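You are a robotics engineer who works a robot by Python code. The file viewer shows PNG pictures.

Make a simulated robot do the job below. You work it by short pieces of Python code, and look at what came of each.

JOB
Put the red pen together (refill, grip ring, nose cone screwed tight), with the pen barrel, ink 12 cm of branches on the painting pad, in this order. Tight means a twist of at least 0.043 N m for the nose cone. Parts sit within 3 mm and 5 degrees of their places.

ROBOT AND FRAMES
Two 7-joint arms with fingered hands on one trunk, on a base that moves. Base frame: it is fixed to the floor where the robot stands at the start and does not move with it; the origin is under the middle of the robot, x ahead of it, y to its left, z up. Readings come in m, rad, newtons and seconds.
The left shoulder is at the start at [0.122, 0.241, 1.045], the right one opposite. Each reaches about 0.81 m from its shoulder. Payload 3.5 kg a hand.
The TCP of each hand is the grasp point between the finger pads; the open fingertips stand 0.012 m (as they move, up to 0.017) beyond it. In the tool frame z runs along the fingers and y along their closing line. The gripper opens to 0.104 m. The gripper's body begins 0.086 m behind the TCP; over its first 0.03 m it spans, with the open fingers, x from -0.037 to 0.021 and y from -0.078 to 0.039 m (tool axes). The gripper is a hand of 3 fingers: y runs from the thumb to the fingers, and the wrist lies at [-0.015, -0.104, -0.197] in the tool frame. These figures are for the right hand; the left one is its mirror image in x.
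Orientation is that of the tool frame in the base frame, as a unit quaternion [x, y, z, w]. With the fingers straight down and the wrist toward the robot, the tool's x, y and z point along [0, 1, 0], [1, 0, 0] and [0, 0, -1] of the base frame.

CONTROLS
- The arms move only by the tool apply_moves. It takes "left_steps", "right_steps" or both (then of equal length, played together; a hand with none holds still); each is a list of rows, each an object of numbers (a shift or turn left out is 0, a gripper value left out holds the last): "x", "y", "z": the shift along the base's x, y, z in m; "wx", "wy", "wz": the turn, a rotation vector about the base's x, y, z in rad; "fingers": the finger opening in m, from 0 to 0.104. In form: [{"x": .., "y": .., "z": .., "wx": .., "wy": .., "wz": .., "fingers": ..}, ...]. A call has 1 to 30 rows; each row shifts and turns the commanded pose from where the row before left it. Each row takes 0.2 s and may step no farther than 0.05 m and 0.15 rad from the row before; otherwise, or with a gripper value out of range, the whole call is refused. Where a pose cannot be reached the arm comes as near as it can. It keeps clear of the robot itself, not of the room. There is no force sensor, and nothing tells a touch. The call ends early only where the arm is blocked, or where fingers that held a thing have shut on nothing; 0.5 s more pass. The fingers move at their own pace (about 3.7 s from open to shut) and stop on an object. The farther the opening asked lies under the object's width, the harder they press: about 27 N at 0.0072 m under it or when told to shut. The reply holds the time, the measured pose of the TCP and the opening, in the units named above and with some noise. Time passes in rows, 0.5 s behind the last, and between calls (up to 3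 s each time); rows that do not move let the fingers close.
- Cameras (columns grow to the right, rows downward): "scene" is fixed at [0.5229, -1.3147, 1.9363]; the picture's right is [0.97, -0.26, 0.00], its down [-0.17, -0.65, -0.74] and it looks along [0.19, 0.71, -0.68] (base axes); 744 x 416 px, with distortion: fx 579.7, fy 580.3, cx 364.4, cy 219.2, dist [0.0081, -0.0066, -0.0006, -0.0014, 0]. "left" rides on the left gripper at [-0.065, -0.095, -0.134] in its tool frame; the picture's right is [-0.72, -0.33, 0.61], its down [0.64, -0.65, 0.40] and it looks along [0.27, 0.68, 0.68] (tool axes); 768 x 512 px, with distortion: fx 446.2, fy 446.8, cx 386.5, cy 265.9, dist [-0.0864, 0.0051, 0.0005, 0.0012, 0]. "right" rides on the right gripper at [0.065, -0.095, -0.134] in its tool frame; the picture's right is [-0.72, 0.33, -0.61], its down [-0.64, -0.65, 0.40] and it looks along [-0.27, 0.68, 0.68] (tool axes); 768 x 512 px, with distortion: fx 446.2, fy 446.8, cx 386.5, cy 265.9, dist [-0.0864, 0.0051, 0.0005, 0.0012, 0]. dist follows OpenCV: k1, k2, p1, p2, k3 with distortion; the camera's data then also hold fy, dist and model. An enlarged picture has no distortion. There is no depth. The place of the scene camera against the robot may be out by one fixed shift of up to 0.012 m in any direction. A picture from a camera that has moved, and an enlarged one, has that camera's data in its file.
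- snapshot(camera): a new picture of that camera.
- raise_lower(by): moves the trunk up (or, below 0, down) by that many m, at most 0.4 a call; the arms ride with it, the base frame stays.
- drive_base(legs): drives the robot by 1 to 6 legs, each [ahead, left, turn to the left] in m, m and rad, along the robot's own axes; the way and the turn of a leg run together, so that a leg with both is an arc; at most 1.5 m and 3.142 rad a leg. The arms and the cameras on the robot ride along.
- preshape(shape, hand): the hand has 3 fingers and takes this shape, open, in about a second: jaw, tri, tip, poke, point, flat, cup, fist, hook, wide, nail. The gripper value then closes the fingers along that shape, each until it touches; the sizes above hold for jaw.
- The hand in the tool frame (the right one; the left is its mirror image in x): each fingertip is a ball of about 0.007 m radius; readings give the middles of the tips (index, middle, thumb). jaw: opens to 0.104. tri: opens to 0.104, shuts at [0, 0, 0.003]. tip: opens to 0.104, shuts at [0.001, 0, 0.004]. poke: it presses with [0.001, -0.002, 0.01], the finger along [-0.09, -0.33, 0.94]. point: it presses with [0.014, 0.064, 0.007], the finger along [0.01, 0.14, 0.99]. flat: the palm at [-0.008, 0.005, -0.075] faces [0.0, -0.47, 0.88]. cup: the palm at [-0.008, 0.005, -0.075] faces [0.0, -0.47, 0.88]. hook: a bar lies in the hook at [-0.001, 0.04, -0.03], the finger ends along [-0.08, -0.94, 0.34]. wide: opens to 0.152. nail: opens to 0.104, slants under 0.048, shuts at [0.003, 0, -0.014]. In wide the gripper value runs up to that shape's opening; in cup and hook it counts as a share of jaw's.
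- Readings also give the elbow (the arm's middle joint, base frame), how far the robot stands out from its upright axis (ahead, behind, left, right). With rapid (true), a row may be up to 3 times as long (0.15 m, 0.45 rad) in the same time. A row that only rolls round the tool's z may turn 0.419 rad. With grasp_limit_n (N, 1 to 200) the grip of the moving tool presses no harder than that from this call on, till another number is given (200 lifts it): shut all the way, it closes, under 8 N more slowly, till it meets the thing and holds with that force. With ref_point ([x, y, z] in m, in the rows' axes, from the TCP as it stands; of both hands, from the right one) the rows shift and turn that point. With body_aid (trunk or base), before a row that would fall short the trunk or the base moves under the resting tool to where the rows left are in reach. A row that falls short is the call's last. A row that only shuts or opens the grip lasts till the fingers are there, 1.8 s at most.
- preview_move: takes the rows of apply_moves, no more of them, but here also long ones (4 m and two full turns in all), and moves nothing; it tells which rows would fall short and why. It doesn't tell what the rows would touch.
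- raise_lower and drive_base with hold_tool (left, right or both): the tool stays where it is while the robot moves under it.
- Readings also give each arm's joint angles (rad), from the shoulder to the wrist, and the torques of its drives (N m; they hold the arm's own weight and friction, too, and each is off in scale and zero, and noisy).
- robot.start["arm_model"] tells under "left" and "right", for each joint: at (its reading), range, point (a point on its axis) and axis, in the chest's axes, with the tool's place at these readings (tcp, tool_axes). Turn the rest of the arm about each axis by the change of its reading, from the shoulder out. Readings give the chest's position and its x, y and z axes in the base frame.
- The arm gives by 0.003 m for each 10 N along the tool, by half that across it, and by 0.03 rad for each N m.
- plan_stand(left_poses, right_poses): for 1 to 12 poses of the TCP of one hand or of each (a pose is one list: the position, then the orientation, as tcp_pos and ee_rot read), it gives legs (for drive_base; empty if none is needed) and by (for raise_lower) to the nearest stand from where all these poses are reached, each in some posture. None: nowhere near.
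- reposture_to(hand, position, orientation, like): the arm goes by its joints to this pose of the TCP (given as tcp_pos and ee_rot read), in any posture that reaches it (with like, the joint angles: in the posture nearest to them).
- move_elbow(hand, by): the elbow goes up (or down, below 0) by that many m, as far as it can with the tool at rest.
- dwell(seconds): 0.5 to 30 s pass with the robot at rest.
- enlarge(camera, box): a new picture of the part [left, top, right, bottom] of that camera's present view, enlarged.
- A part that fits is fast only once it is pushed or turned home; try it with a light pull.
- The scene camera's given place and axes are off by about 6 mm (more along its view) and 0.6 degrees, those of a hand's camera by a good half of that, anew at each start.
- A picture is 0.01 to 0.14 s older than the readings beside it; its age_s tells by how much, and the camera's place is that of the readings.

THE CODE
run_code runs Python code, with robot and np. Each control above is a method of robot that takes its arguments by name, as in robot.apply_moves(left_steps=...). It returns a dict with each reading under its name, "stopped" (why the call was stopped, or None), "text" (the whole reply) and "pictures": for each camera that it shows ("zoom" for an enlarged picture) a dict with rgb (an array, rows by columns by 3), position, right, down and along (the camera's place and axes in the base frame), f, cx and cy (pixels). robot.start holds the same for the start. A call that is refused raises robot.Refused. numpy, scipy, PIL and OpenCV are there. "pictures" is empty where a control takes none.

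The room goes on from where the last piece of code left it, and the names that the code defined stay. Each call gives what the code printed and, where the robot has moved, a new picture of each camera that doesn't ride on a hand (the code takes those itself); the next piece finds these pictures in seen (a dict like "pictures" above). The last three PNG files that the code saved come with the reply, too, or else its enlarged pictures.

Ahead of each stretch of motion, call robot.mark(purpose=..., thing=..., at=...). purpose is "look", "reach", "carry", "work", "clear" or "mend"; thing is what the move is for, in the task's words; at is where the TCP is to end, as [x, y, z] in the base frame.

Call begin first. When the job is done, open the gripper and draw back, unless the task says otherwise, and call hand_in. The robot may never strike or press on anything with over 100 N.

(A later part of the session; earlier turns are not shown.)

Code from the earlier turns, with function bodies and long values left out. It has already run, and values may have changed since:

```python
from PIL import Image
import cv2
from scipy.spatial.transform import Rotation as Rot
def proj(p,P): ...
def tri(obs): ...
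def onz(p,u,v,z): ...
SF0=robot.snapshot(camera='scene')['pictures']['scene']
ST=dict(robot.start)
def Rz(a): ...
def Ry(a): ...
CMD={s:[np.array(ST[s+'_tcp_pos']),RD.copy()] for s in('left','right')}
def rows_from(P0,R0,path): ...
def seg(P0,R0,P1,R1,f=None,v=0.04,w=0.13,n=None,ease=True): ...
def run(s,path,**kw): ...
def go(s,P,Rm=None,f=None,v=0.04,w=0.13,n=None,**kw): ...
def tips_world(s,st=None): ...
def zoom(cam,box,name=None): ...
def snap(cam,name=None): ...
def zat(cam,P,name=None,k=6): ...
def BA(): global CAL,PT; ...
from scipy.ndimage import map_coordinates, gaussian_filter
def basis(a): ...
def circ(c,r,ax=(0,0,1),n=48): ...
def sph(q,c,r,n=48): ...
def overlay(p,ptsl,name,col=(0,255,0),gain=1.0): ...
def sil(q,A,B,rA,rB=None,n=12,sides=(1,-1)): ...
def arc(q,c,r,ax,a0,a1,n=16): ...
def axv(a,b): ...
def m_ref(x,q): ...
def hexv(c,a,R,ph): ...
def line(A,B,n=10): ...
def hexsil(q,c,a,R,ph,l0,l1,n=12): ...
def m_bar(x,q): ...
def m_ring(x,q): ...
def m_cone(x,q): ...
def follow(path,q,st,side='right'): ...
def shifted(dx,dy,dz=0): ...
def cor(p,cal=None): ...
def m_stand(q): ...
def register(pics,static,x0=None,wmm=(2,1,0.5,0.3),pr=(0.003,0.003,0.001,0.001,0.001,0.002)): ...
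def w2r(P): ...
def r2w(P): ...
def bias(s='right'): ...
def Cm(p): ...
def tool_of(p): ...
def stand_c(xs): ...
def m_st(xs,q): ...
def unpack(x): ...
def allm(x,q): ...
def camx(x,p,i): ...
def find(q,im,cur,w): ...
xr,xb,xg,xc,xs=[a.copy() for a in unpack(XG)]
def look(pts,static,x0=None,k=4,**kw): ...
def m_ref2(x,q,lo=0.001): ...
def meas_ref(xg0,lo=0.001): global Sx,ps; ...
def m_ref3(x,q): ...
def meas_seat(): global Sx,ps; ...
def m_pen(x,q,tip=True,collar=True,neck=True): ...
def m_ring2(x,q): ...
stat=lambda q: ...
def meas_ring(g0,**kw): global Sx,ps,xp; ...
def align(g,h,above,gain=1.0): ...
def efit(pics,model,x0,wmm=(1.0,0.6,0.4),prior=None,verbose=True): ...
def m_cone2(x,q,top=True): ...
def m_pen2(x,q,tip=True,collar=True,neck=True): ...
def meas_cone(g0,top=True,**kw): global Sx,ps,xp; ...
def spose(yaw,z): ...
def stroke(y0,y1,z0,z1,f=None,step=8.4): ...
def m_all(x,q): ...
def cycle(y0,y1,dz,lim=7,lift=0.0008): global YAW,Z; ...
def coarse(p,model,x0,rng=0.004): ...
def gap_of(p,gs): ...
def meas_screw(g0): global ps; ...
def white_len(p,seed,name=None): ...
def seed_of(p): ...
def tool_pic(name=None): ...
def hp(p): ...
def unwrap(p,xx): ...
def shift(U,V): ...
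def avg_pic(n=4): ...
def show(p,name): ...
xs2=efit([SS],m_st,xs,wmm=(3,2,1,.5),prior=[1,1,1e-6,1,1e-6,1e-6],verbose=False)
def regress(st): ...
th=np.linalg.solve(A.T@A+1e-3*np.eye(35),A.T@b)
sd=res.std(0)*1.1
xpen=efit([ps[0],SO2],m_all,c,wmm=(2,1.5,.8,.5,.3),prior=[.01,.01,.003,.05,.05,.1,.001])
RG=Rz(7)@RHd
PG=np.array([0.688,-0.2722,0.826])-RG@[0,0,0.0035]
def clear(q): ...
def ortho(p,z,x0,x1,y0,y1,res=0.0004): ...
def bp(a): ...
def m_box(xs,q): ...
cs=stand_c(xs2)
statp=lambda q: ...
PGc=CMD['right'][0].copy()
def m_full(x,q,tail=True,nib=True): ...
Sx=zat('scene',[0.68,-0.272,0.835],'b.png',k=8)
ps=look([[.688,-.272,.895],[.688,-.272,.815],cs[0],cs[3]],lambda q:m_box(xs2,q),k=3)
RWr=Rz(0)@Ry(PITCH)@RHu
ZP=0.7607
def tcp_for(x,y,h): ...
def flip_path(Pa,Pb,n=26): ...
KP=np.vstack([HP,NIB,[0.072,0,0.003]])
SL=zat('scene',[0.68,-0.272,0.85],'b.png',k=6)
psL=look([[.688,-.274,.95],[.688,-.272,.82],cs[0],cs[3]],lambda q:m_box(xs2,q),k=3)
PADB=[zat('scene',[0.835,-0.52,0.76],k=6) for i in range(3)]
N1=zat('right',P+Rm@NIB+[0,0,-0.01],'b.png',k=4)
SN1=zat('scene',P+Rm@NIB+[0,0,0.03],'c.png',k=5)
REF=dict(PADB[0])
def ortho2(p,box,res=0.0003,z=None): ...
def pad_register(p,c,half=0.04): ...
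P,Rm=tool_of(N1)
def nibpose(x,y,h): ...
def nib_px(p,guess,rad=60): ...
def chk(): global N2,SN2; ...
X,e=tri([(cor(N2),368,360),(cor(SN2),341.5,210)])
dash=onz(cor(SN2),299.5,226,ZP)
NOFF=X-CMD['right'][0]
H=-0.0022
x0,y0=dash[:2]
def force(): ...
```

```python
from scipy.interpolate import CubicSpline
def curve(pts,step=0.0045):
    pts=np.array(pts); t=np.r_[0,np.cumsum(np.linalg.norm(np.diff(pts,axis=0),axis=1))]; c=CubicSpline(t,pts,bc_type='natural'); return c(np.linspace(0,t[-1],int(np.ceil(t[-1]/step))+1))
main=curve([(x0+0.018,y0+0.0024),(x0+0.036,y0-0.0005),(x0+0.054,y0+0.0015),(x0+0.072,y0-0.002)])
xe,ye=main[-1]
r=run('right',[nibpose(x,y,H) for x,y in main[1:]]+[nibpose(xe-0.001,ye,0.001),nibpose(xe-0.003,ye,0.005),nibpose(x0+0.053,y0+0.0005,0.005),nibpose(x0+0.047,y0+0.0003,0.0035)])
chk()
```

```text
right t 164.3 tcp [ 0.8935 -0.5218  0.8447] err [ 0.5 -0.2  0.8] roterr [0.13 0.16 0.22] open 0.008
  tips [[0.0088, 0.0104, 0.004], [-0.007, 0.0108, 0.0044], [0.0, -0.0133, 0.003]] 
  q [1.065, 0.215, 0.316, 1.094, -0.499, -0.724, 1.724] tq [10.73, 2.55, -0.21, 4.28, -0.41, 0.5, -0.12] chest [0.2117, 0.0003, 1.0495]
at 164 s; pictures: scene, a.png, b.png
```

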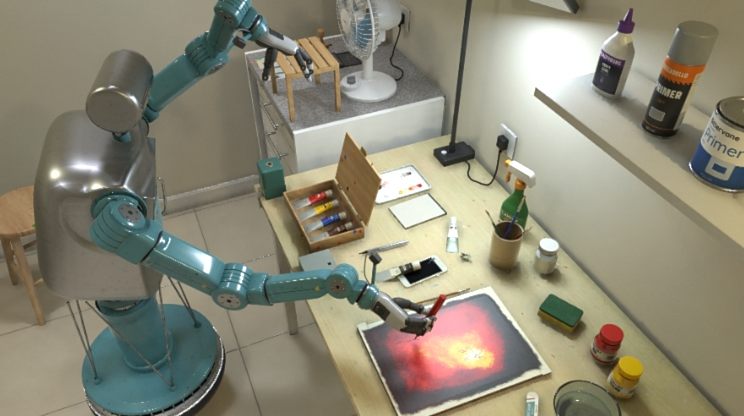

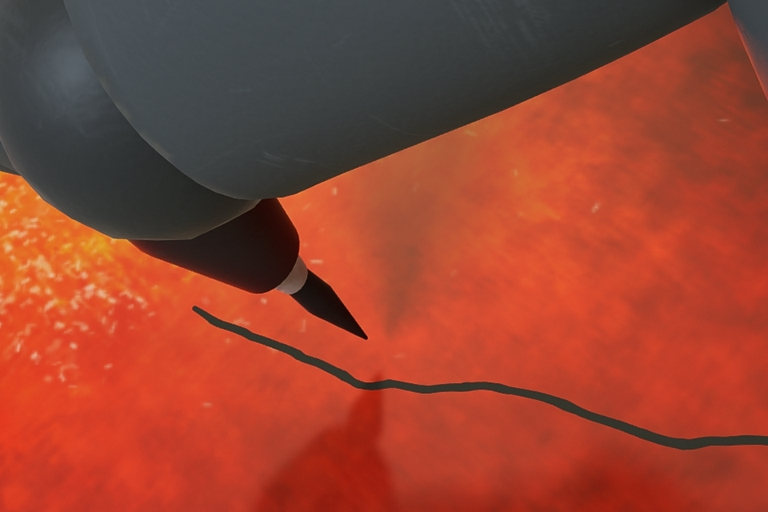

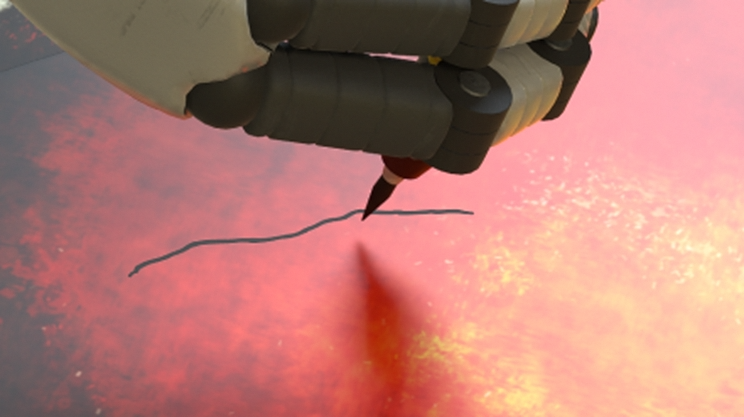

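```python
pad_register(N2,[0.865,-0.535]); X,e=tri([(cor(N2),367,338),(cor(SN2),362.5,220)]); print(X,e,'height',X[2]-ZP,'change',X-CMD['right'][0]-NOFF)
ML=np.array([onz(cor(SN2),u,v,ZP)[:2] for u,v in[(129,276),(138,266),(165,257),(196,243),(225,241),(258,241),(292,235),(325,221),(358,211),(400,213),(440,211),(473,213)]])
print(ML,np.linalg.norm(np.diff(ML,axis=0),axis=1).sum())
```

```text
pad reg 0.66 [ 0.     -0.0021  0.    ]
[ 0.8607 -0.5203  0.764 ] [0.0003, 0.0003] height 0.0033283757037607664 change [ 0.0015 -0.0021 -0.0002]
[[ 0.8115 -0.519 ]
 [ 0.814  -0.5171]
 [ 0.82   -0.5164]
 [ 0.8271 -0.5147]
 [ 0.833  -0.5158]
 [ 0.8396 -0.5175]
 [ 0.8467 -0.5179]
 [ 0.8544 -0.5163]
 [ 0.8617 -0.5157]
 [ 0.8699 -0.5184]
 [ 0.878  -0.52  ]
 [ 0.8844 -0.5222]] 0.07522178582836958
at 164 s; pictures: none, as the robot has not moved
```

```python
NOFF=X-CMD['right'][0]
def twig(pts,lag=0.0025):
    c=curve(pts,0.004); (xa,ya),(xe,ye)=c[0],c[-1]
    return [nibpose(xa,ya,0.0028),nibpose(xa,ya,0.0005),nibpose(xa+lag*.7,ya,H)]+[nibpose(x+lag,y,H) for x,y in c[1:]]+[nibpose(xe+0.001,ye,0.001),nibpose(xe-0.001,ye,0.005)]
TA=twig([(0.8617,-0.5157),(0.869,-0.5085),(0.877,-0.505)])
r=run('right',TA+[nibpose(0.858,-0.511,0.006),nibpose(0.843,-0.5165,0.0045)])
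chk()
```

```text
right t 167.2 tcp [ 0.8764 -0.5183  0.8459] err [ 1.1 -0.5  0.8] roterr [0.13 0.16 0.22] open 0.0081
  tips [[0.0088, 0.0104, 0.004], [-0.007, 0.0108, 0.0044], [0.0013, -0.0135, 0.0029]] 
  q [0.986, 0.236, 0.281, 1.227, -0.44, -0.796, 1.724] tq [10.6, 2.57, -0.06, 4.11, -0.58, 0.5, -0.03] chest [0.2118, 0.0004, 1.0493]
at 167 s; pictures: scene, a.png, b.png
```

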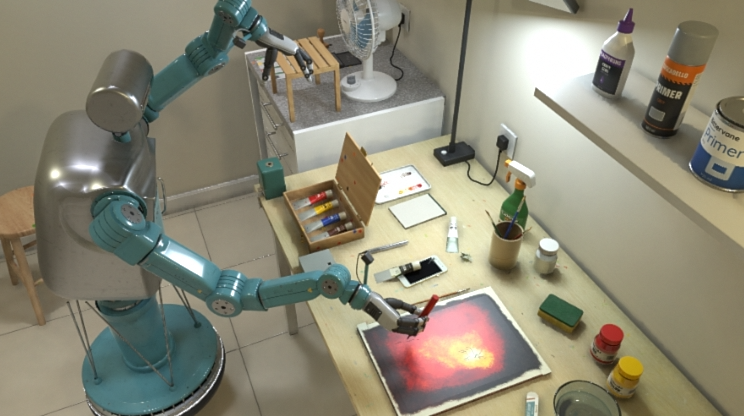

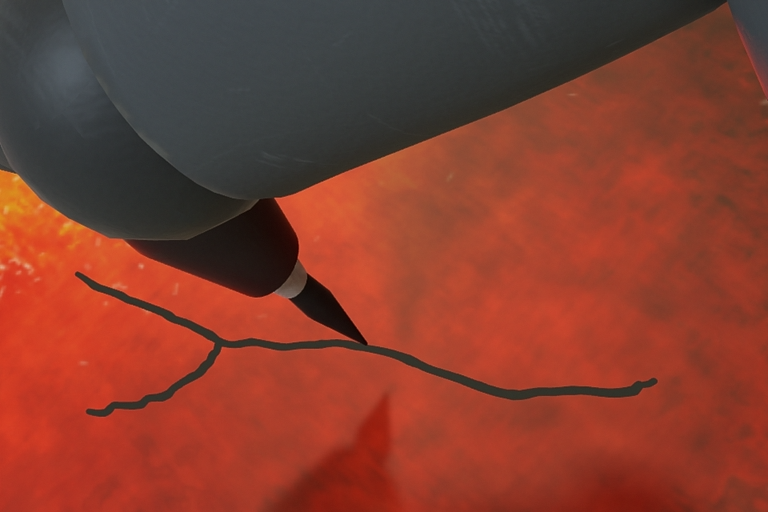

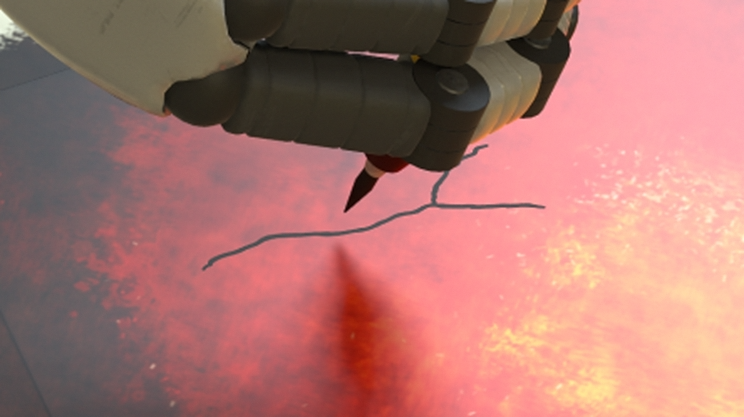

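```python
TB=twig([(0.8400,-0.5175),(0.848,-0.527),(0.857,-0.531)])
TCc=twig([(0.8271,-0.5147),(0.834,-0.506),(0.842,-0.502)])
r=run('right',TB+[nibpose(0.842,-0.523,0.006),nibpose(0.830,-0.516,0.0045)]+TCc+[nibpose(0.835,-0.500,0.014),nibpose(0.822,-0.497,0.028)])
chk()
SA=zat('scene',[0.845,-0.52,0.76],k=6)
BX=(0.80,0.90,-0.55,-0.485); O=ortho2(SA,BX,0.00015); Image.fromarray(O.astype(np.uint8)).save('c.png')
```

```text
right t 173.0 tcp [ 0.8552 -0.4973  0.8672] err [ 0.9  1.  -1.4] roterr [0.13 0.16 0.22] open 0.0088
  tips [[0.0091, 0.013, 0.0037], [-0.0078, 0.0112, 0.0034], [0.0013, -0.0135, 0.0029]] 
  q [0.929, 0.201, 0.274, 1.422, -0.421, -0.927, 1.677] tq [9.91, 2.35, -0.2, 3.87, -0.49, 0.51, -0.17] chest [0.2116, 0.0003, 1.0499]
at 173 s; pictures: scene, a.png, b.png, c.png
```

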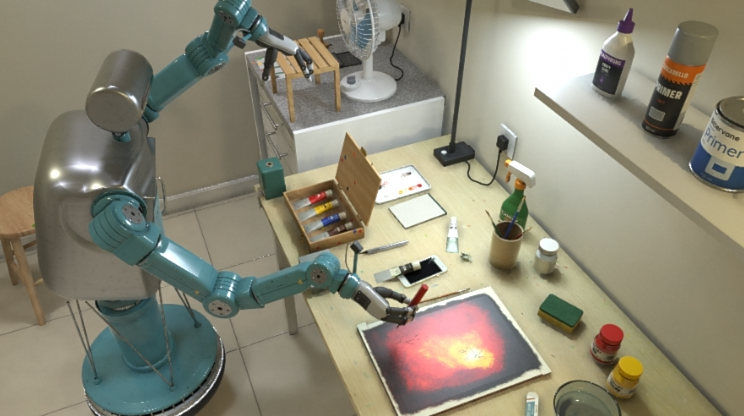

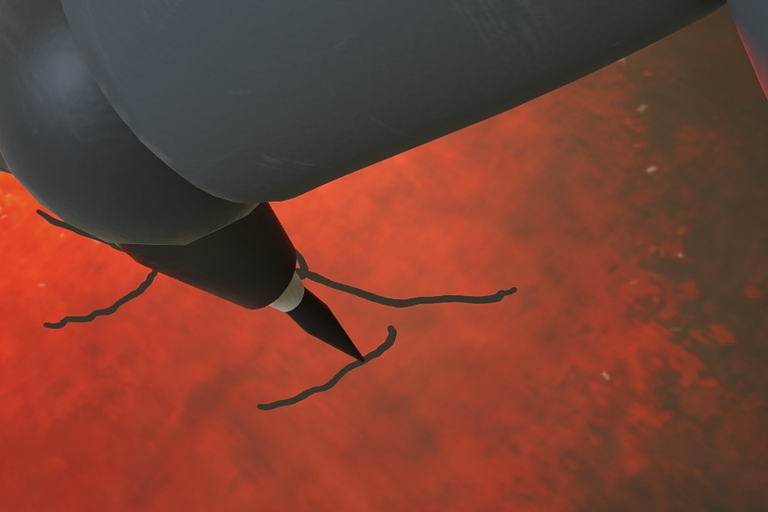

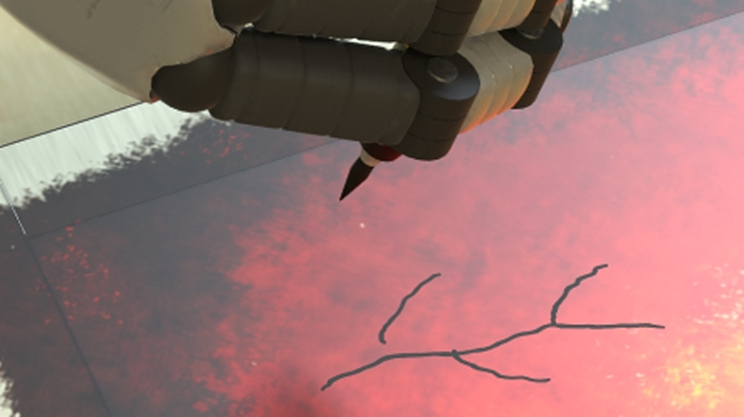

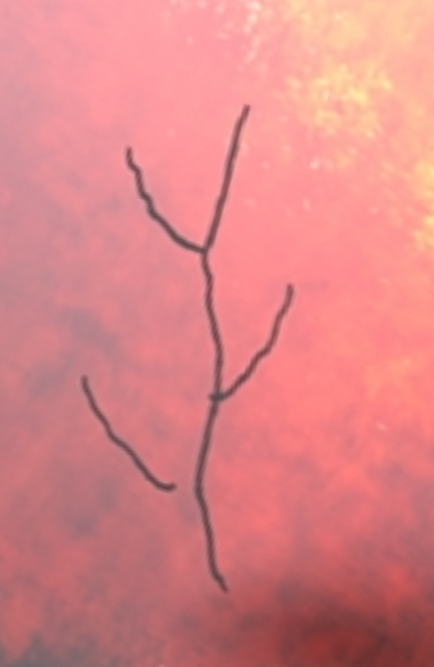

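```python
robot.mark(purpose='carry',thing='red pen',at=[float(a) for a in PG])
Pu2=PGc+[0,0.0008,0.042]
BK=flip_path(Pu2,CMD['right'][0].copy())[::-1][1:]+[(Pu2,RG,None)]
print(np.array([(P+KP@Rm.T)[:,2] for P,Rm,_ in BK]).min(0))
r=run('right',BK)
def m_tail(x,q,l0=0.003):
    b=x[:3]; a=axv(x[3],x[4]); V=hexv(b,a,xb[8],x[5]); out=hexsil(q,b+a*0.055,a,xb[8],x[5],0.0,0.055-l0,n=20)
    d=np.linalg.norm(V-q['position'],axis=1)
    for i in np.sort(np.argsort(d)[:2]): out.append(line(V[i]+a*l0,V[i]+a*0.05,14))
    c=b+a*x[6]; top=c+a*(xc[6]-0.0089)
    out+=sil(q,top-a*0.001,top-a*0.014,xc[4]+0.00021,xc[4]+0.00294,n=10)
    if q['position'][2]>1.5: out+=[arc(q,c-a*xb[7],xg[4],a,-70,70,12),arc(q,c-a*0.0089,xc[5],a,-70,70,12)]
    if l0<0.004:
        Vb=hexv(b,a,xb[8]-0.0005,x[5]); dm=np.linalg.norm((Vb+np.roll(Vb,-1,0))/2-q['position'],axis=1)
        for i in np.sort(np.argsort(dm)[:3]): out.append(line(Vb[i]*.85+.15*Vb[(i+1)%6],Vb[i]*.15+.85*Vb[(i+1)%6],6))
    return out
def m_sock(x,q): return [c[::2] for c in m_st(x,q)]
so0=np.r_[0.6883,-0.2719,xs2[2],xs2[3],0.00978,0.00843]
xso=efit([SL]+psL,m_sock,so0,wmm=(1,.6,.4),prior=[1,1,1e-6,1e-5,1e-4,1e-4]); print('socket',xso*1000)
def meas_tail(t0,l0=0.003):
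    global ps,Sx
    ps=look([[.688,-.272,t0[2]+0.012],[.688,-.272,t0[2]+0.135],cs[0],cs[3]],lambda q:m_box(xs2,q)+m_sock(xso,q),k=2.6)
    Sx=zat('scene',[0.688,-0.272,0.85],k=6); mod=lambda x,q:m_tail(x,q,l0)
    t=coarse(Sx,mod,np.array(t0),0.003)[1]; t[2]=t0[2]; t=coarse(ps[0],mod,t,0.003)[1]
    t=efit(ps[:2]+[Sx],mod,t,wmm=(2,1.2,.7,.4),prior=[1,1,1,1,1,.2,.002])
    print('tail - socket mm',((t[:3]-xso[:3])*1000).round(2),'tilt',t[3:5],'phase',t[5]-xso[3],'len',t[6])
    overlay(ps[0],mod(t,cor(ps[0]))+m_sock(xso,None),'a.png',gain=1.4)
    Z_=zat('scene',[0.688,-0.272,0.81],k=12); overlay(Z_,[c[::2] for c in mod(t,cor(Z_))+m_sock(xso,None)],'b.png')
    return t
t1=meas_tail(np.r_[0.688,-0.272,0.796,0.01,-0.02,0.11,0.118])
```

```text
[0.8594 0.8624 0.8683 0.8564 0.8739 0.8564 0.8884 0.8684 0.8031 0.8834 0.7915 0.7964]
right t 178.7 tcp [ 0.6853 -0.2721  0.8695] err [-0.3  0.   1.1] roterr [ 0.   -0.    0.13] open 0.0087
  tips [[0.0096, 0.0114, 0.0038], [-0.0078, 0.0112, 0.0034], [0.0013, -0.0135, 0.0029]] 
  q [0.166, 0.883, 0.017, 2.033, -1.058, 0.459, 0.426] tq [4.39, 4.85, 5.86, 2.53, 0.18, -0.62, -0.12] chest [0.2115, 0.0003, 1.0498]
fit [(40, 0.87), (29, 0.62), (40, 1.27)]
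socket [ 688.3536 -271.9443  779.9251  127.8771    9.6488    8.3355]
fit [(80, 0.4), (53, 0.03), (101, 0.41)]
world->reading mm,mrad [ 0.0879 -1.1364 -0.6566  0.4293  0.9662  0.4137]
tool [ 0.6862 -0.2721  0.8692] -cmd [0.56 0.05 0.88] rot mrad [0.8 1.1 2.3]
fit [(84, 0.37), (18, 1.96), (113, 0.65)]
tail - socket mm [-1.75  0.41 16.95] tilt [ 0.0236 -0.0345] phase -0.028026857556400234 len 0.11847501073748036
at 179 s; pictures: scene, a.png, b.png
```

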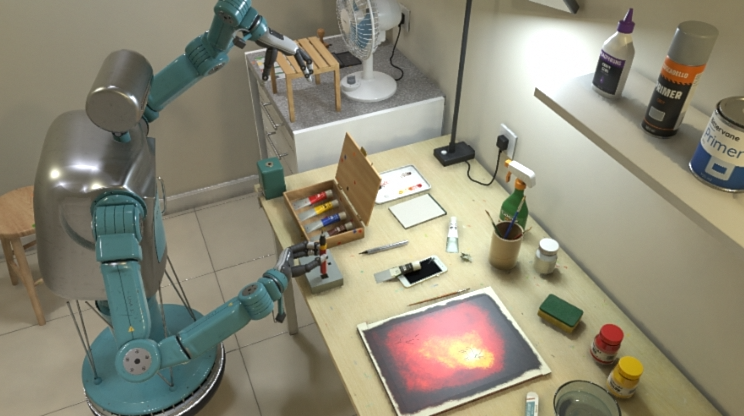

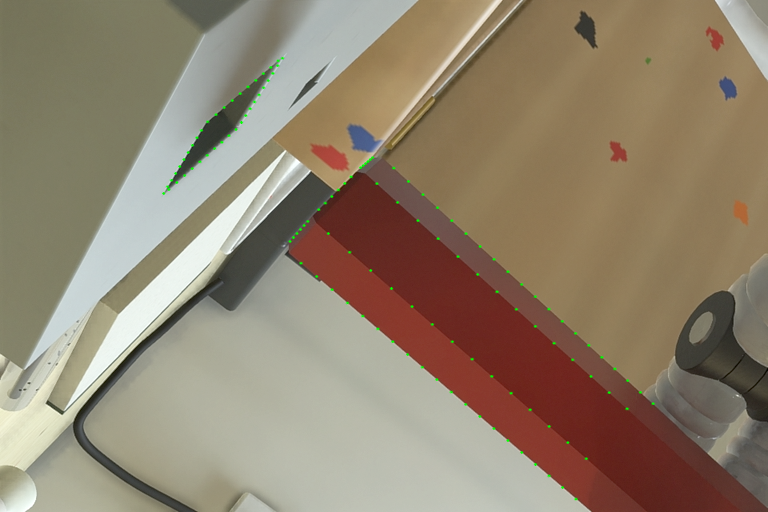

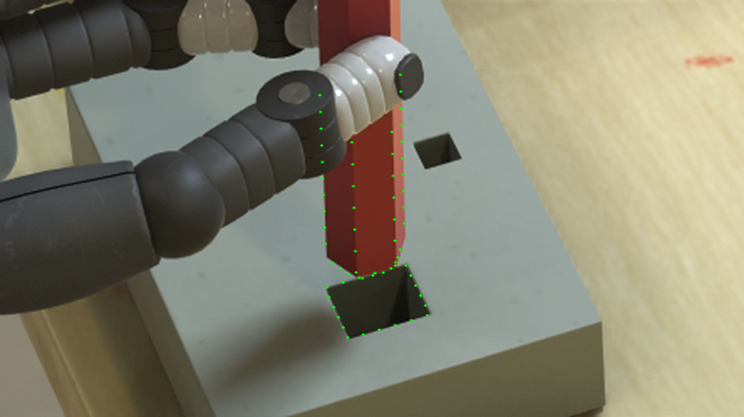

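```python
def align_tail(t,above):
    dR=Rz(np.degrees(xso[3]-t[5]))@Rot.from_rotvec(np.cross(axv(*t[3:5]),[0,0,1.])).as_matrix()
    T=tool_of(ps[0])[0]; goal=xso[:3]+[0,0,above]
    return CMD['right'][0]+goal+dR@(T-t[:3])-T, dR@CMD['right'][1], np.r_[goal,0,0,xso[3],t[6]]
P,Rm,tp=align_tail(t1,0.0025)
r=go('right',P,Rm,n=4)
t2=meas_tail(tp)
```

```text
right t 179.8 tcp [ 0.687  -0.2704  0.8543] err [ 1.4 -0.3  0.4] roterr [ 0.17 -0.03 -0.09] open 0.0087
  tips [[0.0096, 0.0114, 0.0038], [-0.0078, 0.0112, 0.0034], [0.0013, -0.0135, 0.0029]] 
  q [0.168, 0.831, 0.021, 1.99, -1.051, 0.527, 0.325] tq [4.32, 4.59, 5.23, 2.55, 0.35, -0.37, -0.12] chest [0.2116, 0.0003, 1.0497]
fit [(91, 0.71), (51, 0.35), (105, 0.48)]
world->reading mm,mrad [ 0.1247  0.2562  0.0794  2.0544 -0.8086  0.9087]
tool [ 0.6857 -0.2705  0.8542] -cmd [ 0.05 -0.44  0.31] rot mrad [ 0.1 -0.5 -2.9]
fit [(86, 0.22), (18, 1.6), (112, 0.62)]
tail - socket mm [-0.28 -0.48  1.92] tilt [0.0001 0.0025] phase -0.006772587230364835 len 0.11867543461120221
at 180 s; pictures: scene, a.png, b.png
```

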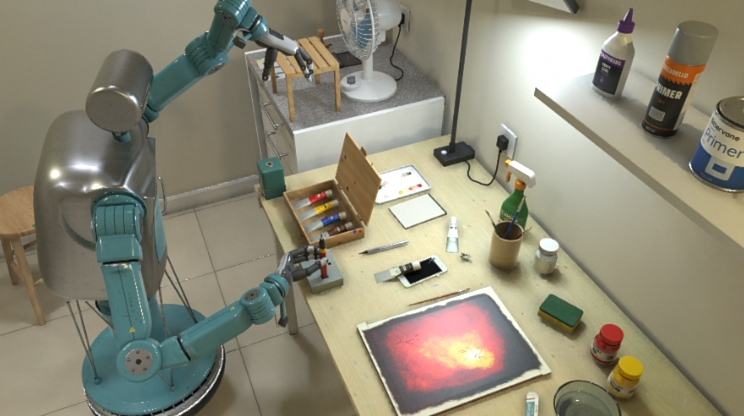

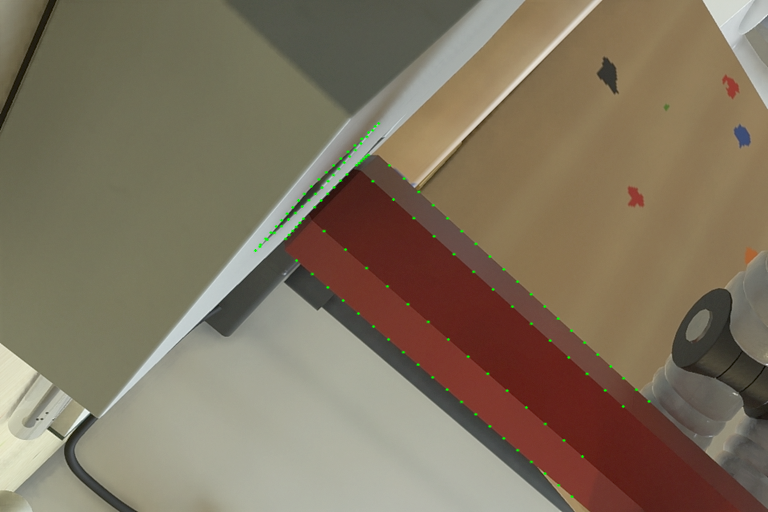

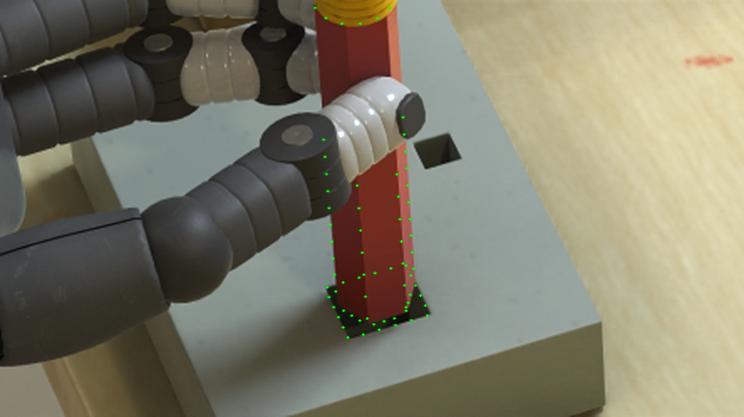

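```python
P0=CMD['right'][0].copy(); Rm=CMD['right'][1]; d=np.array([0.00025,0.0004,-0.006])
r=run('right',[(P0+d*[1,1,k],Rm,None) for k in(.15,.55,1)])
t3=meas_tail(np.r_[t2[:3]+d,t2[3:]],l0=0.008)
```

```text
right t 180.8 tcp [ 0.6863 -0.2694  0.8479] err [0.4 0.3 0. ] roterr [-0.07 -0.05 -0.17] open 0.0087
  tips [[0.0096, 0.0114, 0.0038], [-0.0078, 0.0112, 0.0034], [0.0013, -0.0135, 0.0029]] 
  q [0.168, 0.815, 0.016, 1.977, -1.051, 0.536, 0.305] tq [4.75, 4.08, 5.37, 2.38, 0.27, -0.39, -0.11] chest [0.2115, 0.0003, 1.0497]
fit [(91, 0.56), (47, 0.29), (99, 0.57)]
world->reading mm,mrad [-0.026   0.1371 -0.5509  2.0935 -0.0304  0.5116]
tool [ 0.6858 -0.2697  0.8483] -cmd [-0.04 -0.03  0.43] rot mrad [-1.2 -0.8 -2.3]
fit [(68, 0.23), (17, 0.86), (101, 0.62)]
tail - socket mm [-0.11 -0.13 -3.94] tilt [-0.0001  0.0083] phase -0.0055848733190462935 len 0.11866489845542874
at 181 s; pictures: scene, a.png, b.png
```

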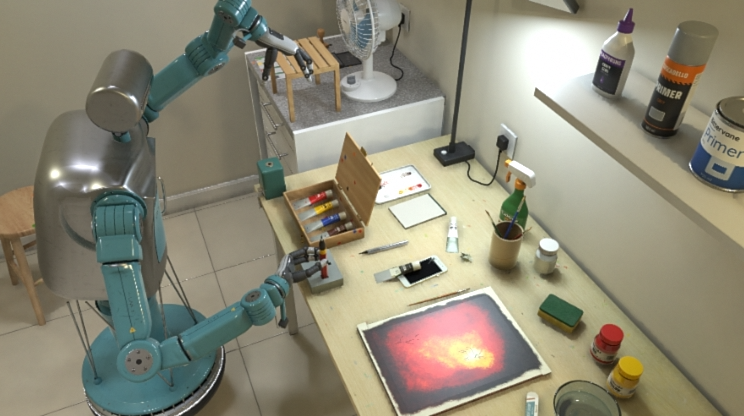

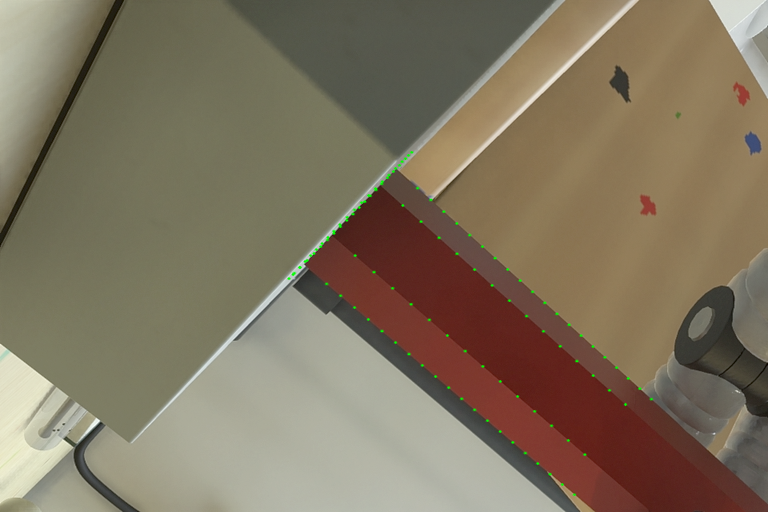

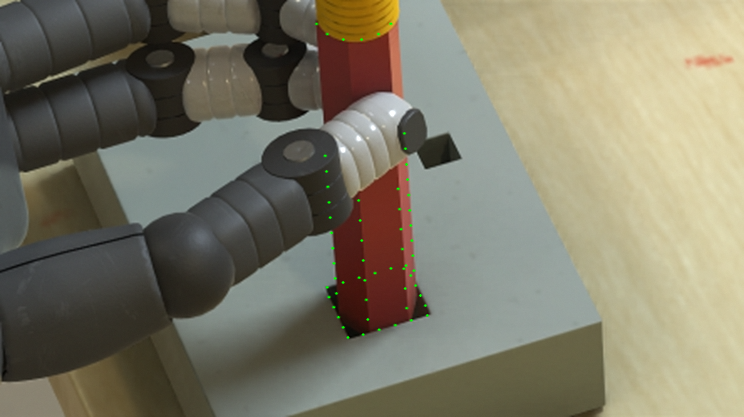

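```python
P0=CMD['right'][0].copy(); Rm=CMD['right'][1]; d=np.array([0.0001,-0.0003,0.872-t3[6]-t3[2]])
r=run('right',[(P0+d*[1,1,k],Rm,None) for k in(.2,.48,.75,.92,1)])
t4=meas_tail(np.r_[t3[:3]+d,t3[3:]],l0=0.032)
if t4[2]+t4[6]<0.8745:
    P1=CMD['right'][0].copy(); back=-Rm[:,2]; Pend=P1+back*0.10+[0,0,0.04]
    robot.mark(purpose='clear',thing='red pen',at=[float(a) for a in Pend])
    r=run('right',[(P1,Rm,0.036)]+[(P1+back*a+[0,0,b],Rm,0.07) for a,b in[(.008,0),(.028,.003),(.055,.013),(.082,.028),(.10,.04)]])
    snap('right','a.png'); SE=zat('scene',xb[:3]-[0,0,0.025],'b.png',k=9)
    E1=zat('right',[.688,-.272,.87],'c.png',k=4)
    ps=look([[.688,-.272,.87],[.688,-.272,.80],cs[0],cs[3]],lambda q:m_box(xs2,q),k=3)
    c=coarse(ps[0],m_all,coarse(SE,m_all,xpen.copy())[1])[1]
    print(efit([ps[0],SE],m_all,c,wmm=(2,1.5,.8,.5,.3),prior=[.01,.01,.003,.05,.05,.1,.002])*1000)
```

```text
right t 182.2 tcp [ 0.6859 -0.2709  0.8267] err [-0.1 -0.9  1.5] roterr [-0.07 -0.05 -0.17] open 0.0087
  tips [[0.0096, 0.0114, 0.0038], [-0.0078, 0.0112, 0.0034], [0.0013, -0.0135, 0.0029]] 
  q [0.161, 0.756, 0.014, 1.925, -1.037, 0.578, 0.22] tq [3.33, 4.07, 4.01, 2.0, 0.2, -0.23, 0.01] chest [0.2113, 0.0004, 1.0498]
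fit [(33, 0.22), (22, 0.5), (34, 0.24)]
world->reading mm,mrad [-0.2913 -1.063  -0.585   0.6803  0.5304  1.6818]
tool [ 0.6858 -0.2702  0.8263] -cmd [-0.16 -0.17  1.05] rot mrad [ 0.8 -2.2 -2.5]
fit [(64, 0.29), (19, 1.19), (95, 0.66)]
tail - socket mm [ -0.1   -0.31 -25.97] tilt [-0.0004  0.0044] phase -0.00745042224178416 len 0.11865812694446987
right t 184.9 tcp [ 0.5848 -0.2847  0.8632] err [-2.3  0.3 -0.1] roterr [-0.08  0.11 -0.17] open 0.0708
  tips [[0.0095, 0.0425, 0.0038], [-0.0088, 0.0422, 0.004], [0.0003, -0.0427, 0.0034]] 
  q [-0.325, 0.747, 0.421, 2.269, -0.967, 0.604, 0.25] tq [1.49, 3.57, 4.6, 2.1, 0.43, -0.32, -0.1] chest [0.2119, 0.0003, 1.049]
fit [(56, 0.48), (44, 0.41), (64, 0.44)]
world->reading mm,mrad [ 0.139  -0.06   -0.8153  1.7999  0.0358  2.7652]
tool [ 0.585  -0.2841  0.863 ] -cmd [-2.16  0.92 -0.26] rot mrad [-0.7  3.1 -4. ]
fit [(84, 0.49), (94, 1.09)]
[ 688.2903 -272.1284  871.8405   -2.4986   -1.4877  160.0669   -8.8387]
at 185 s; pictures: scene, a.png, b.png, c.png
```

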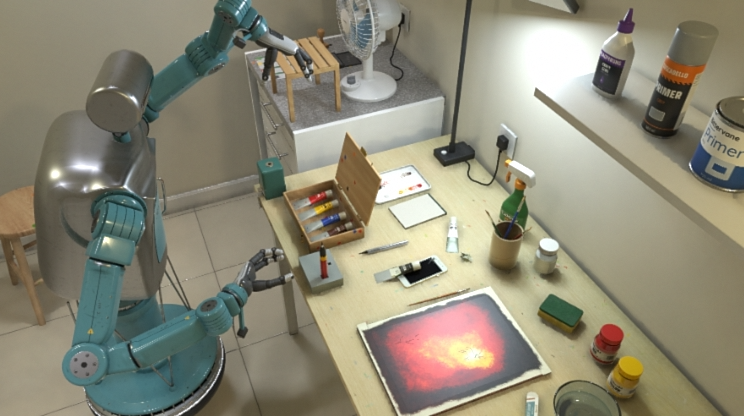

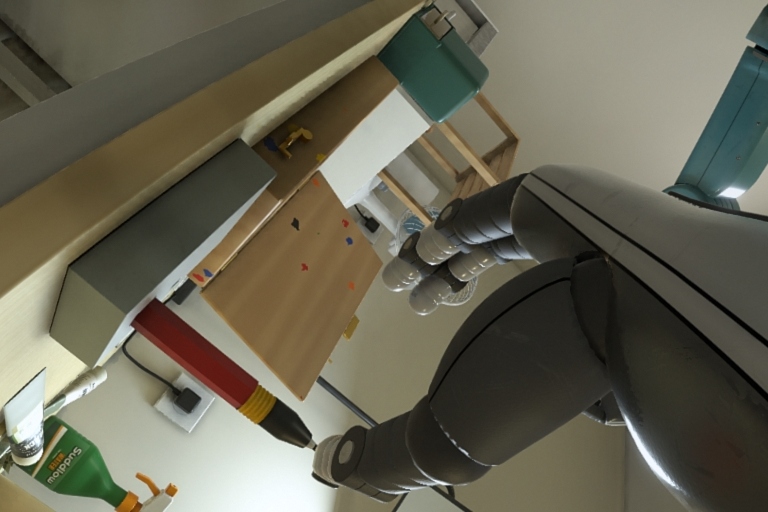

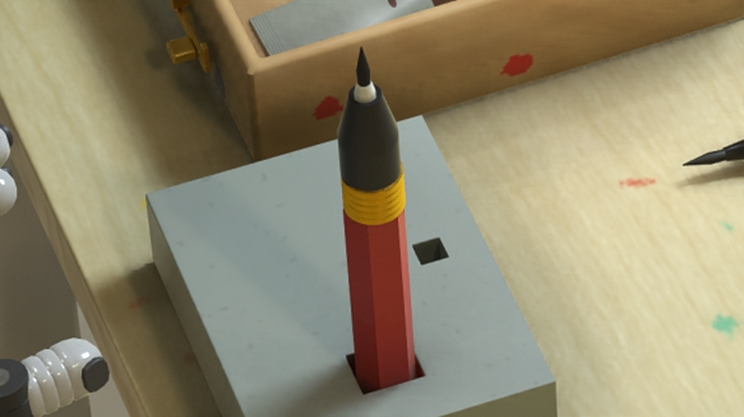

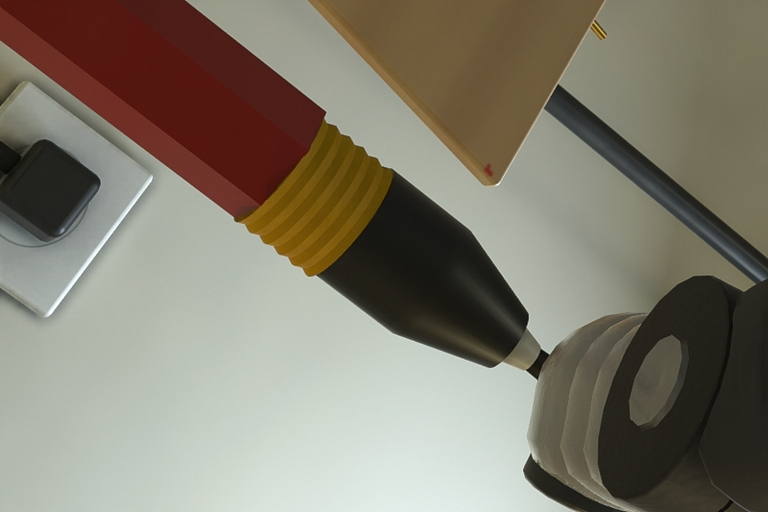

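```python
SFe=snap('scene'); dif=np.abs(gaussian_filter(SFe['rgb'].astype(float),(1,1,0))-gaussian_filter(SF0['rgb'].astype(float),(1,1,0))).max(2)
Image.fromarray(np.clip(dif*5,0,255).astype(np.uint8)).save('a.png')
SA=zat('scene',[0.86,-0.53,0.76],'b.png',k=5)
tot=0.0752+0.00015*sum(np.linalg.norm(np.diff(np.array(t),axis=0),axis=1).sum() for t in([(205,250),(180,242),(150,210),(128,150)],[(218,398),(240,382),(270,345),(291,287)],[(174,487),(158,482),(112,435),(84,378)])); print(tot)
```

```text
0.13768606275464162
at 185 s; pictures: a.png, b.png
```

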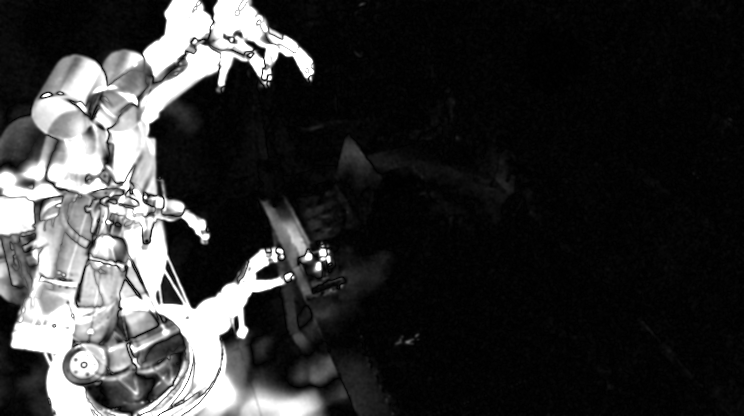

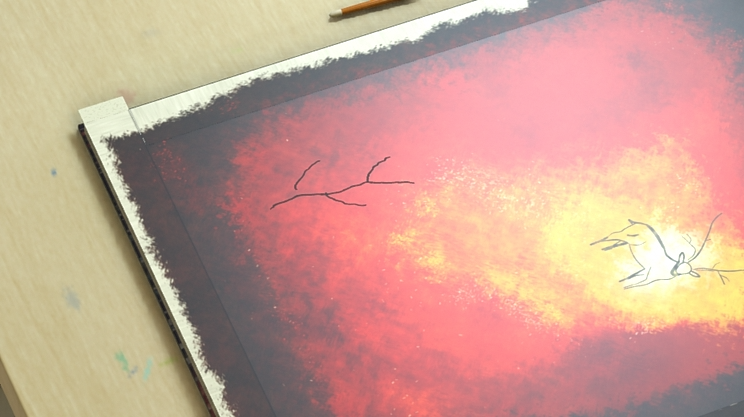

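Request:
hand_in()

```text
Handed in.
```

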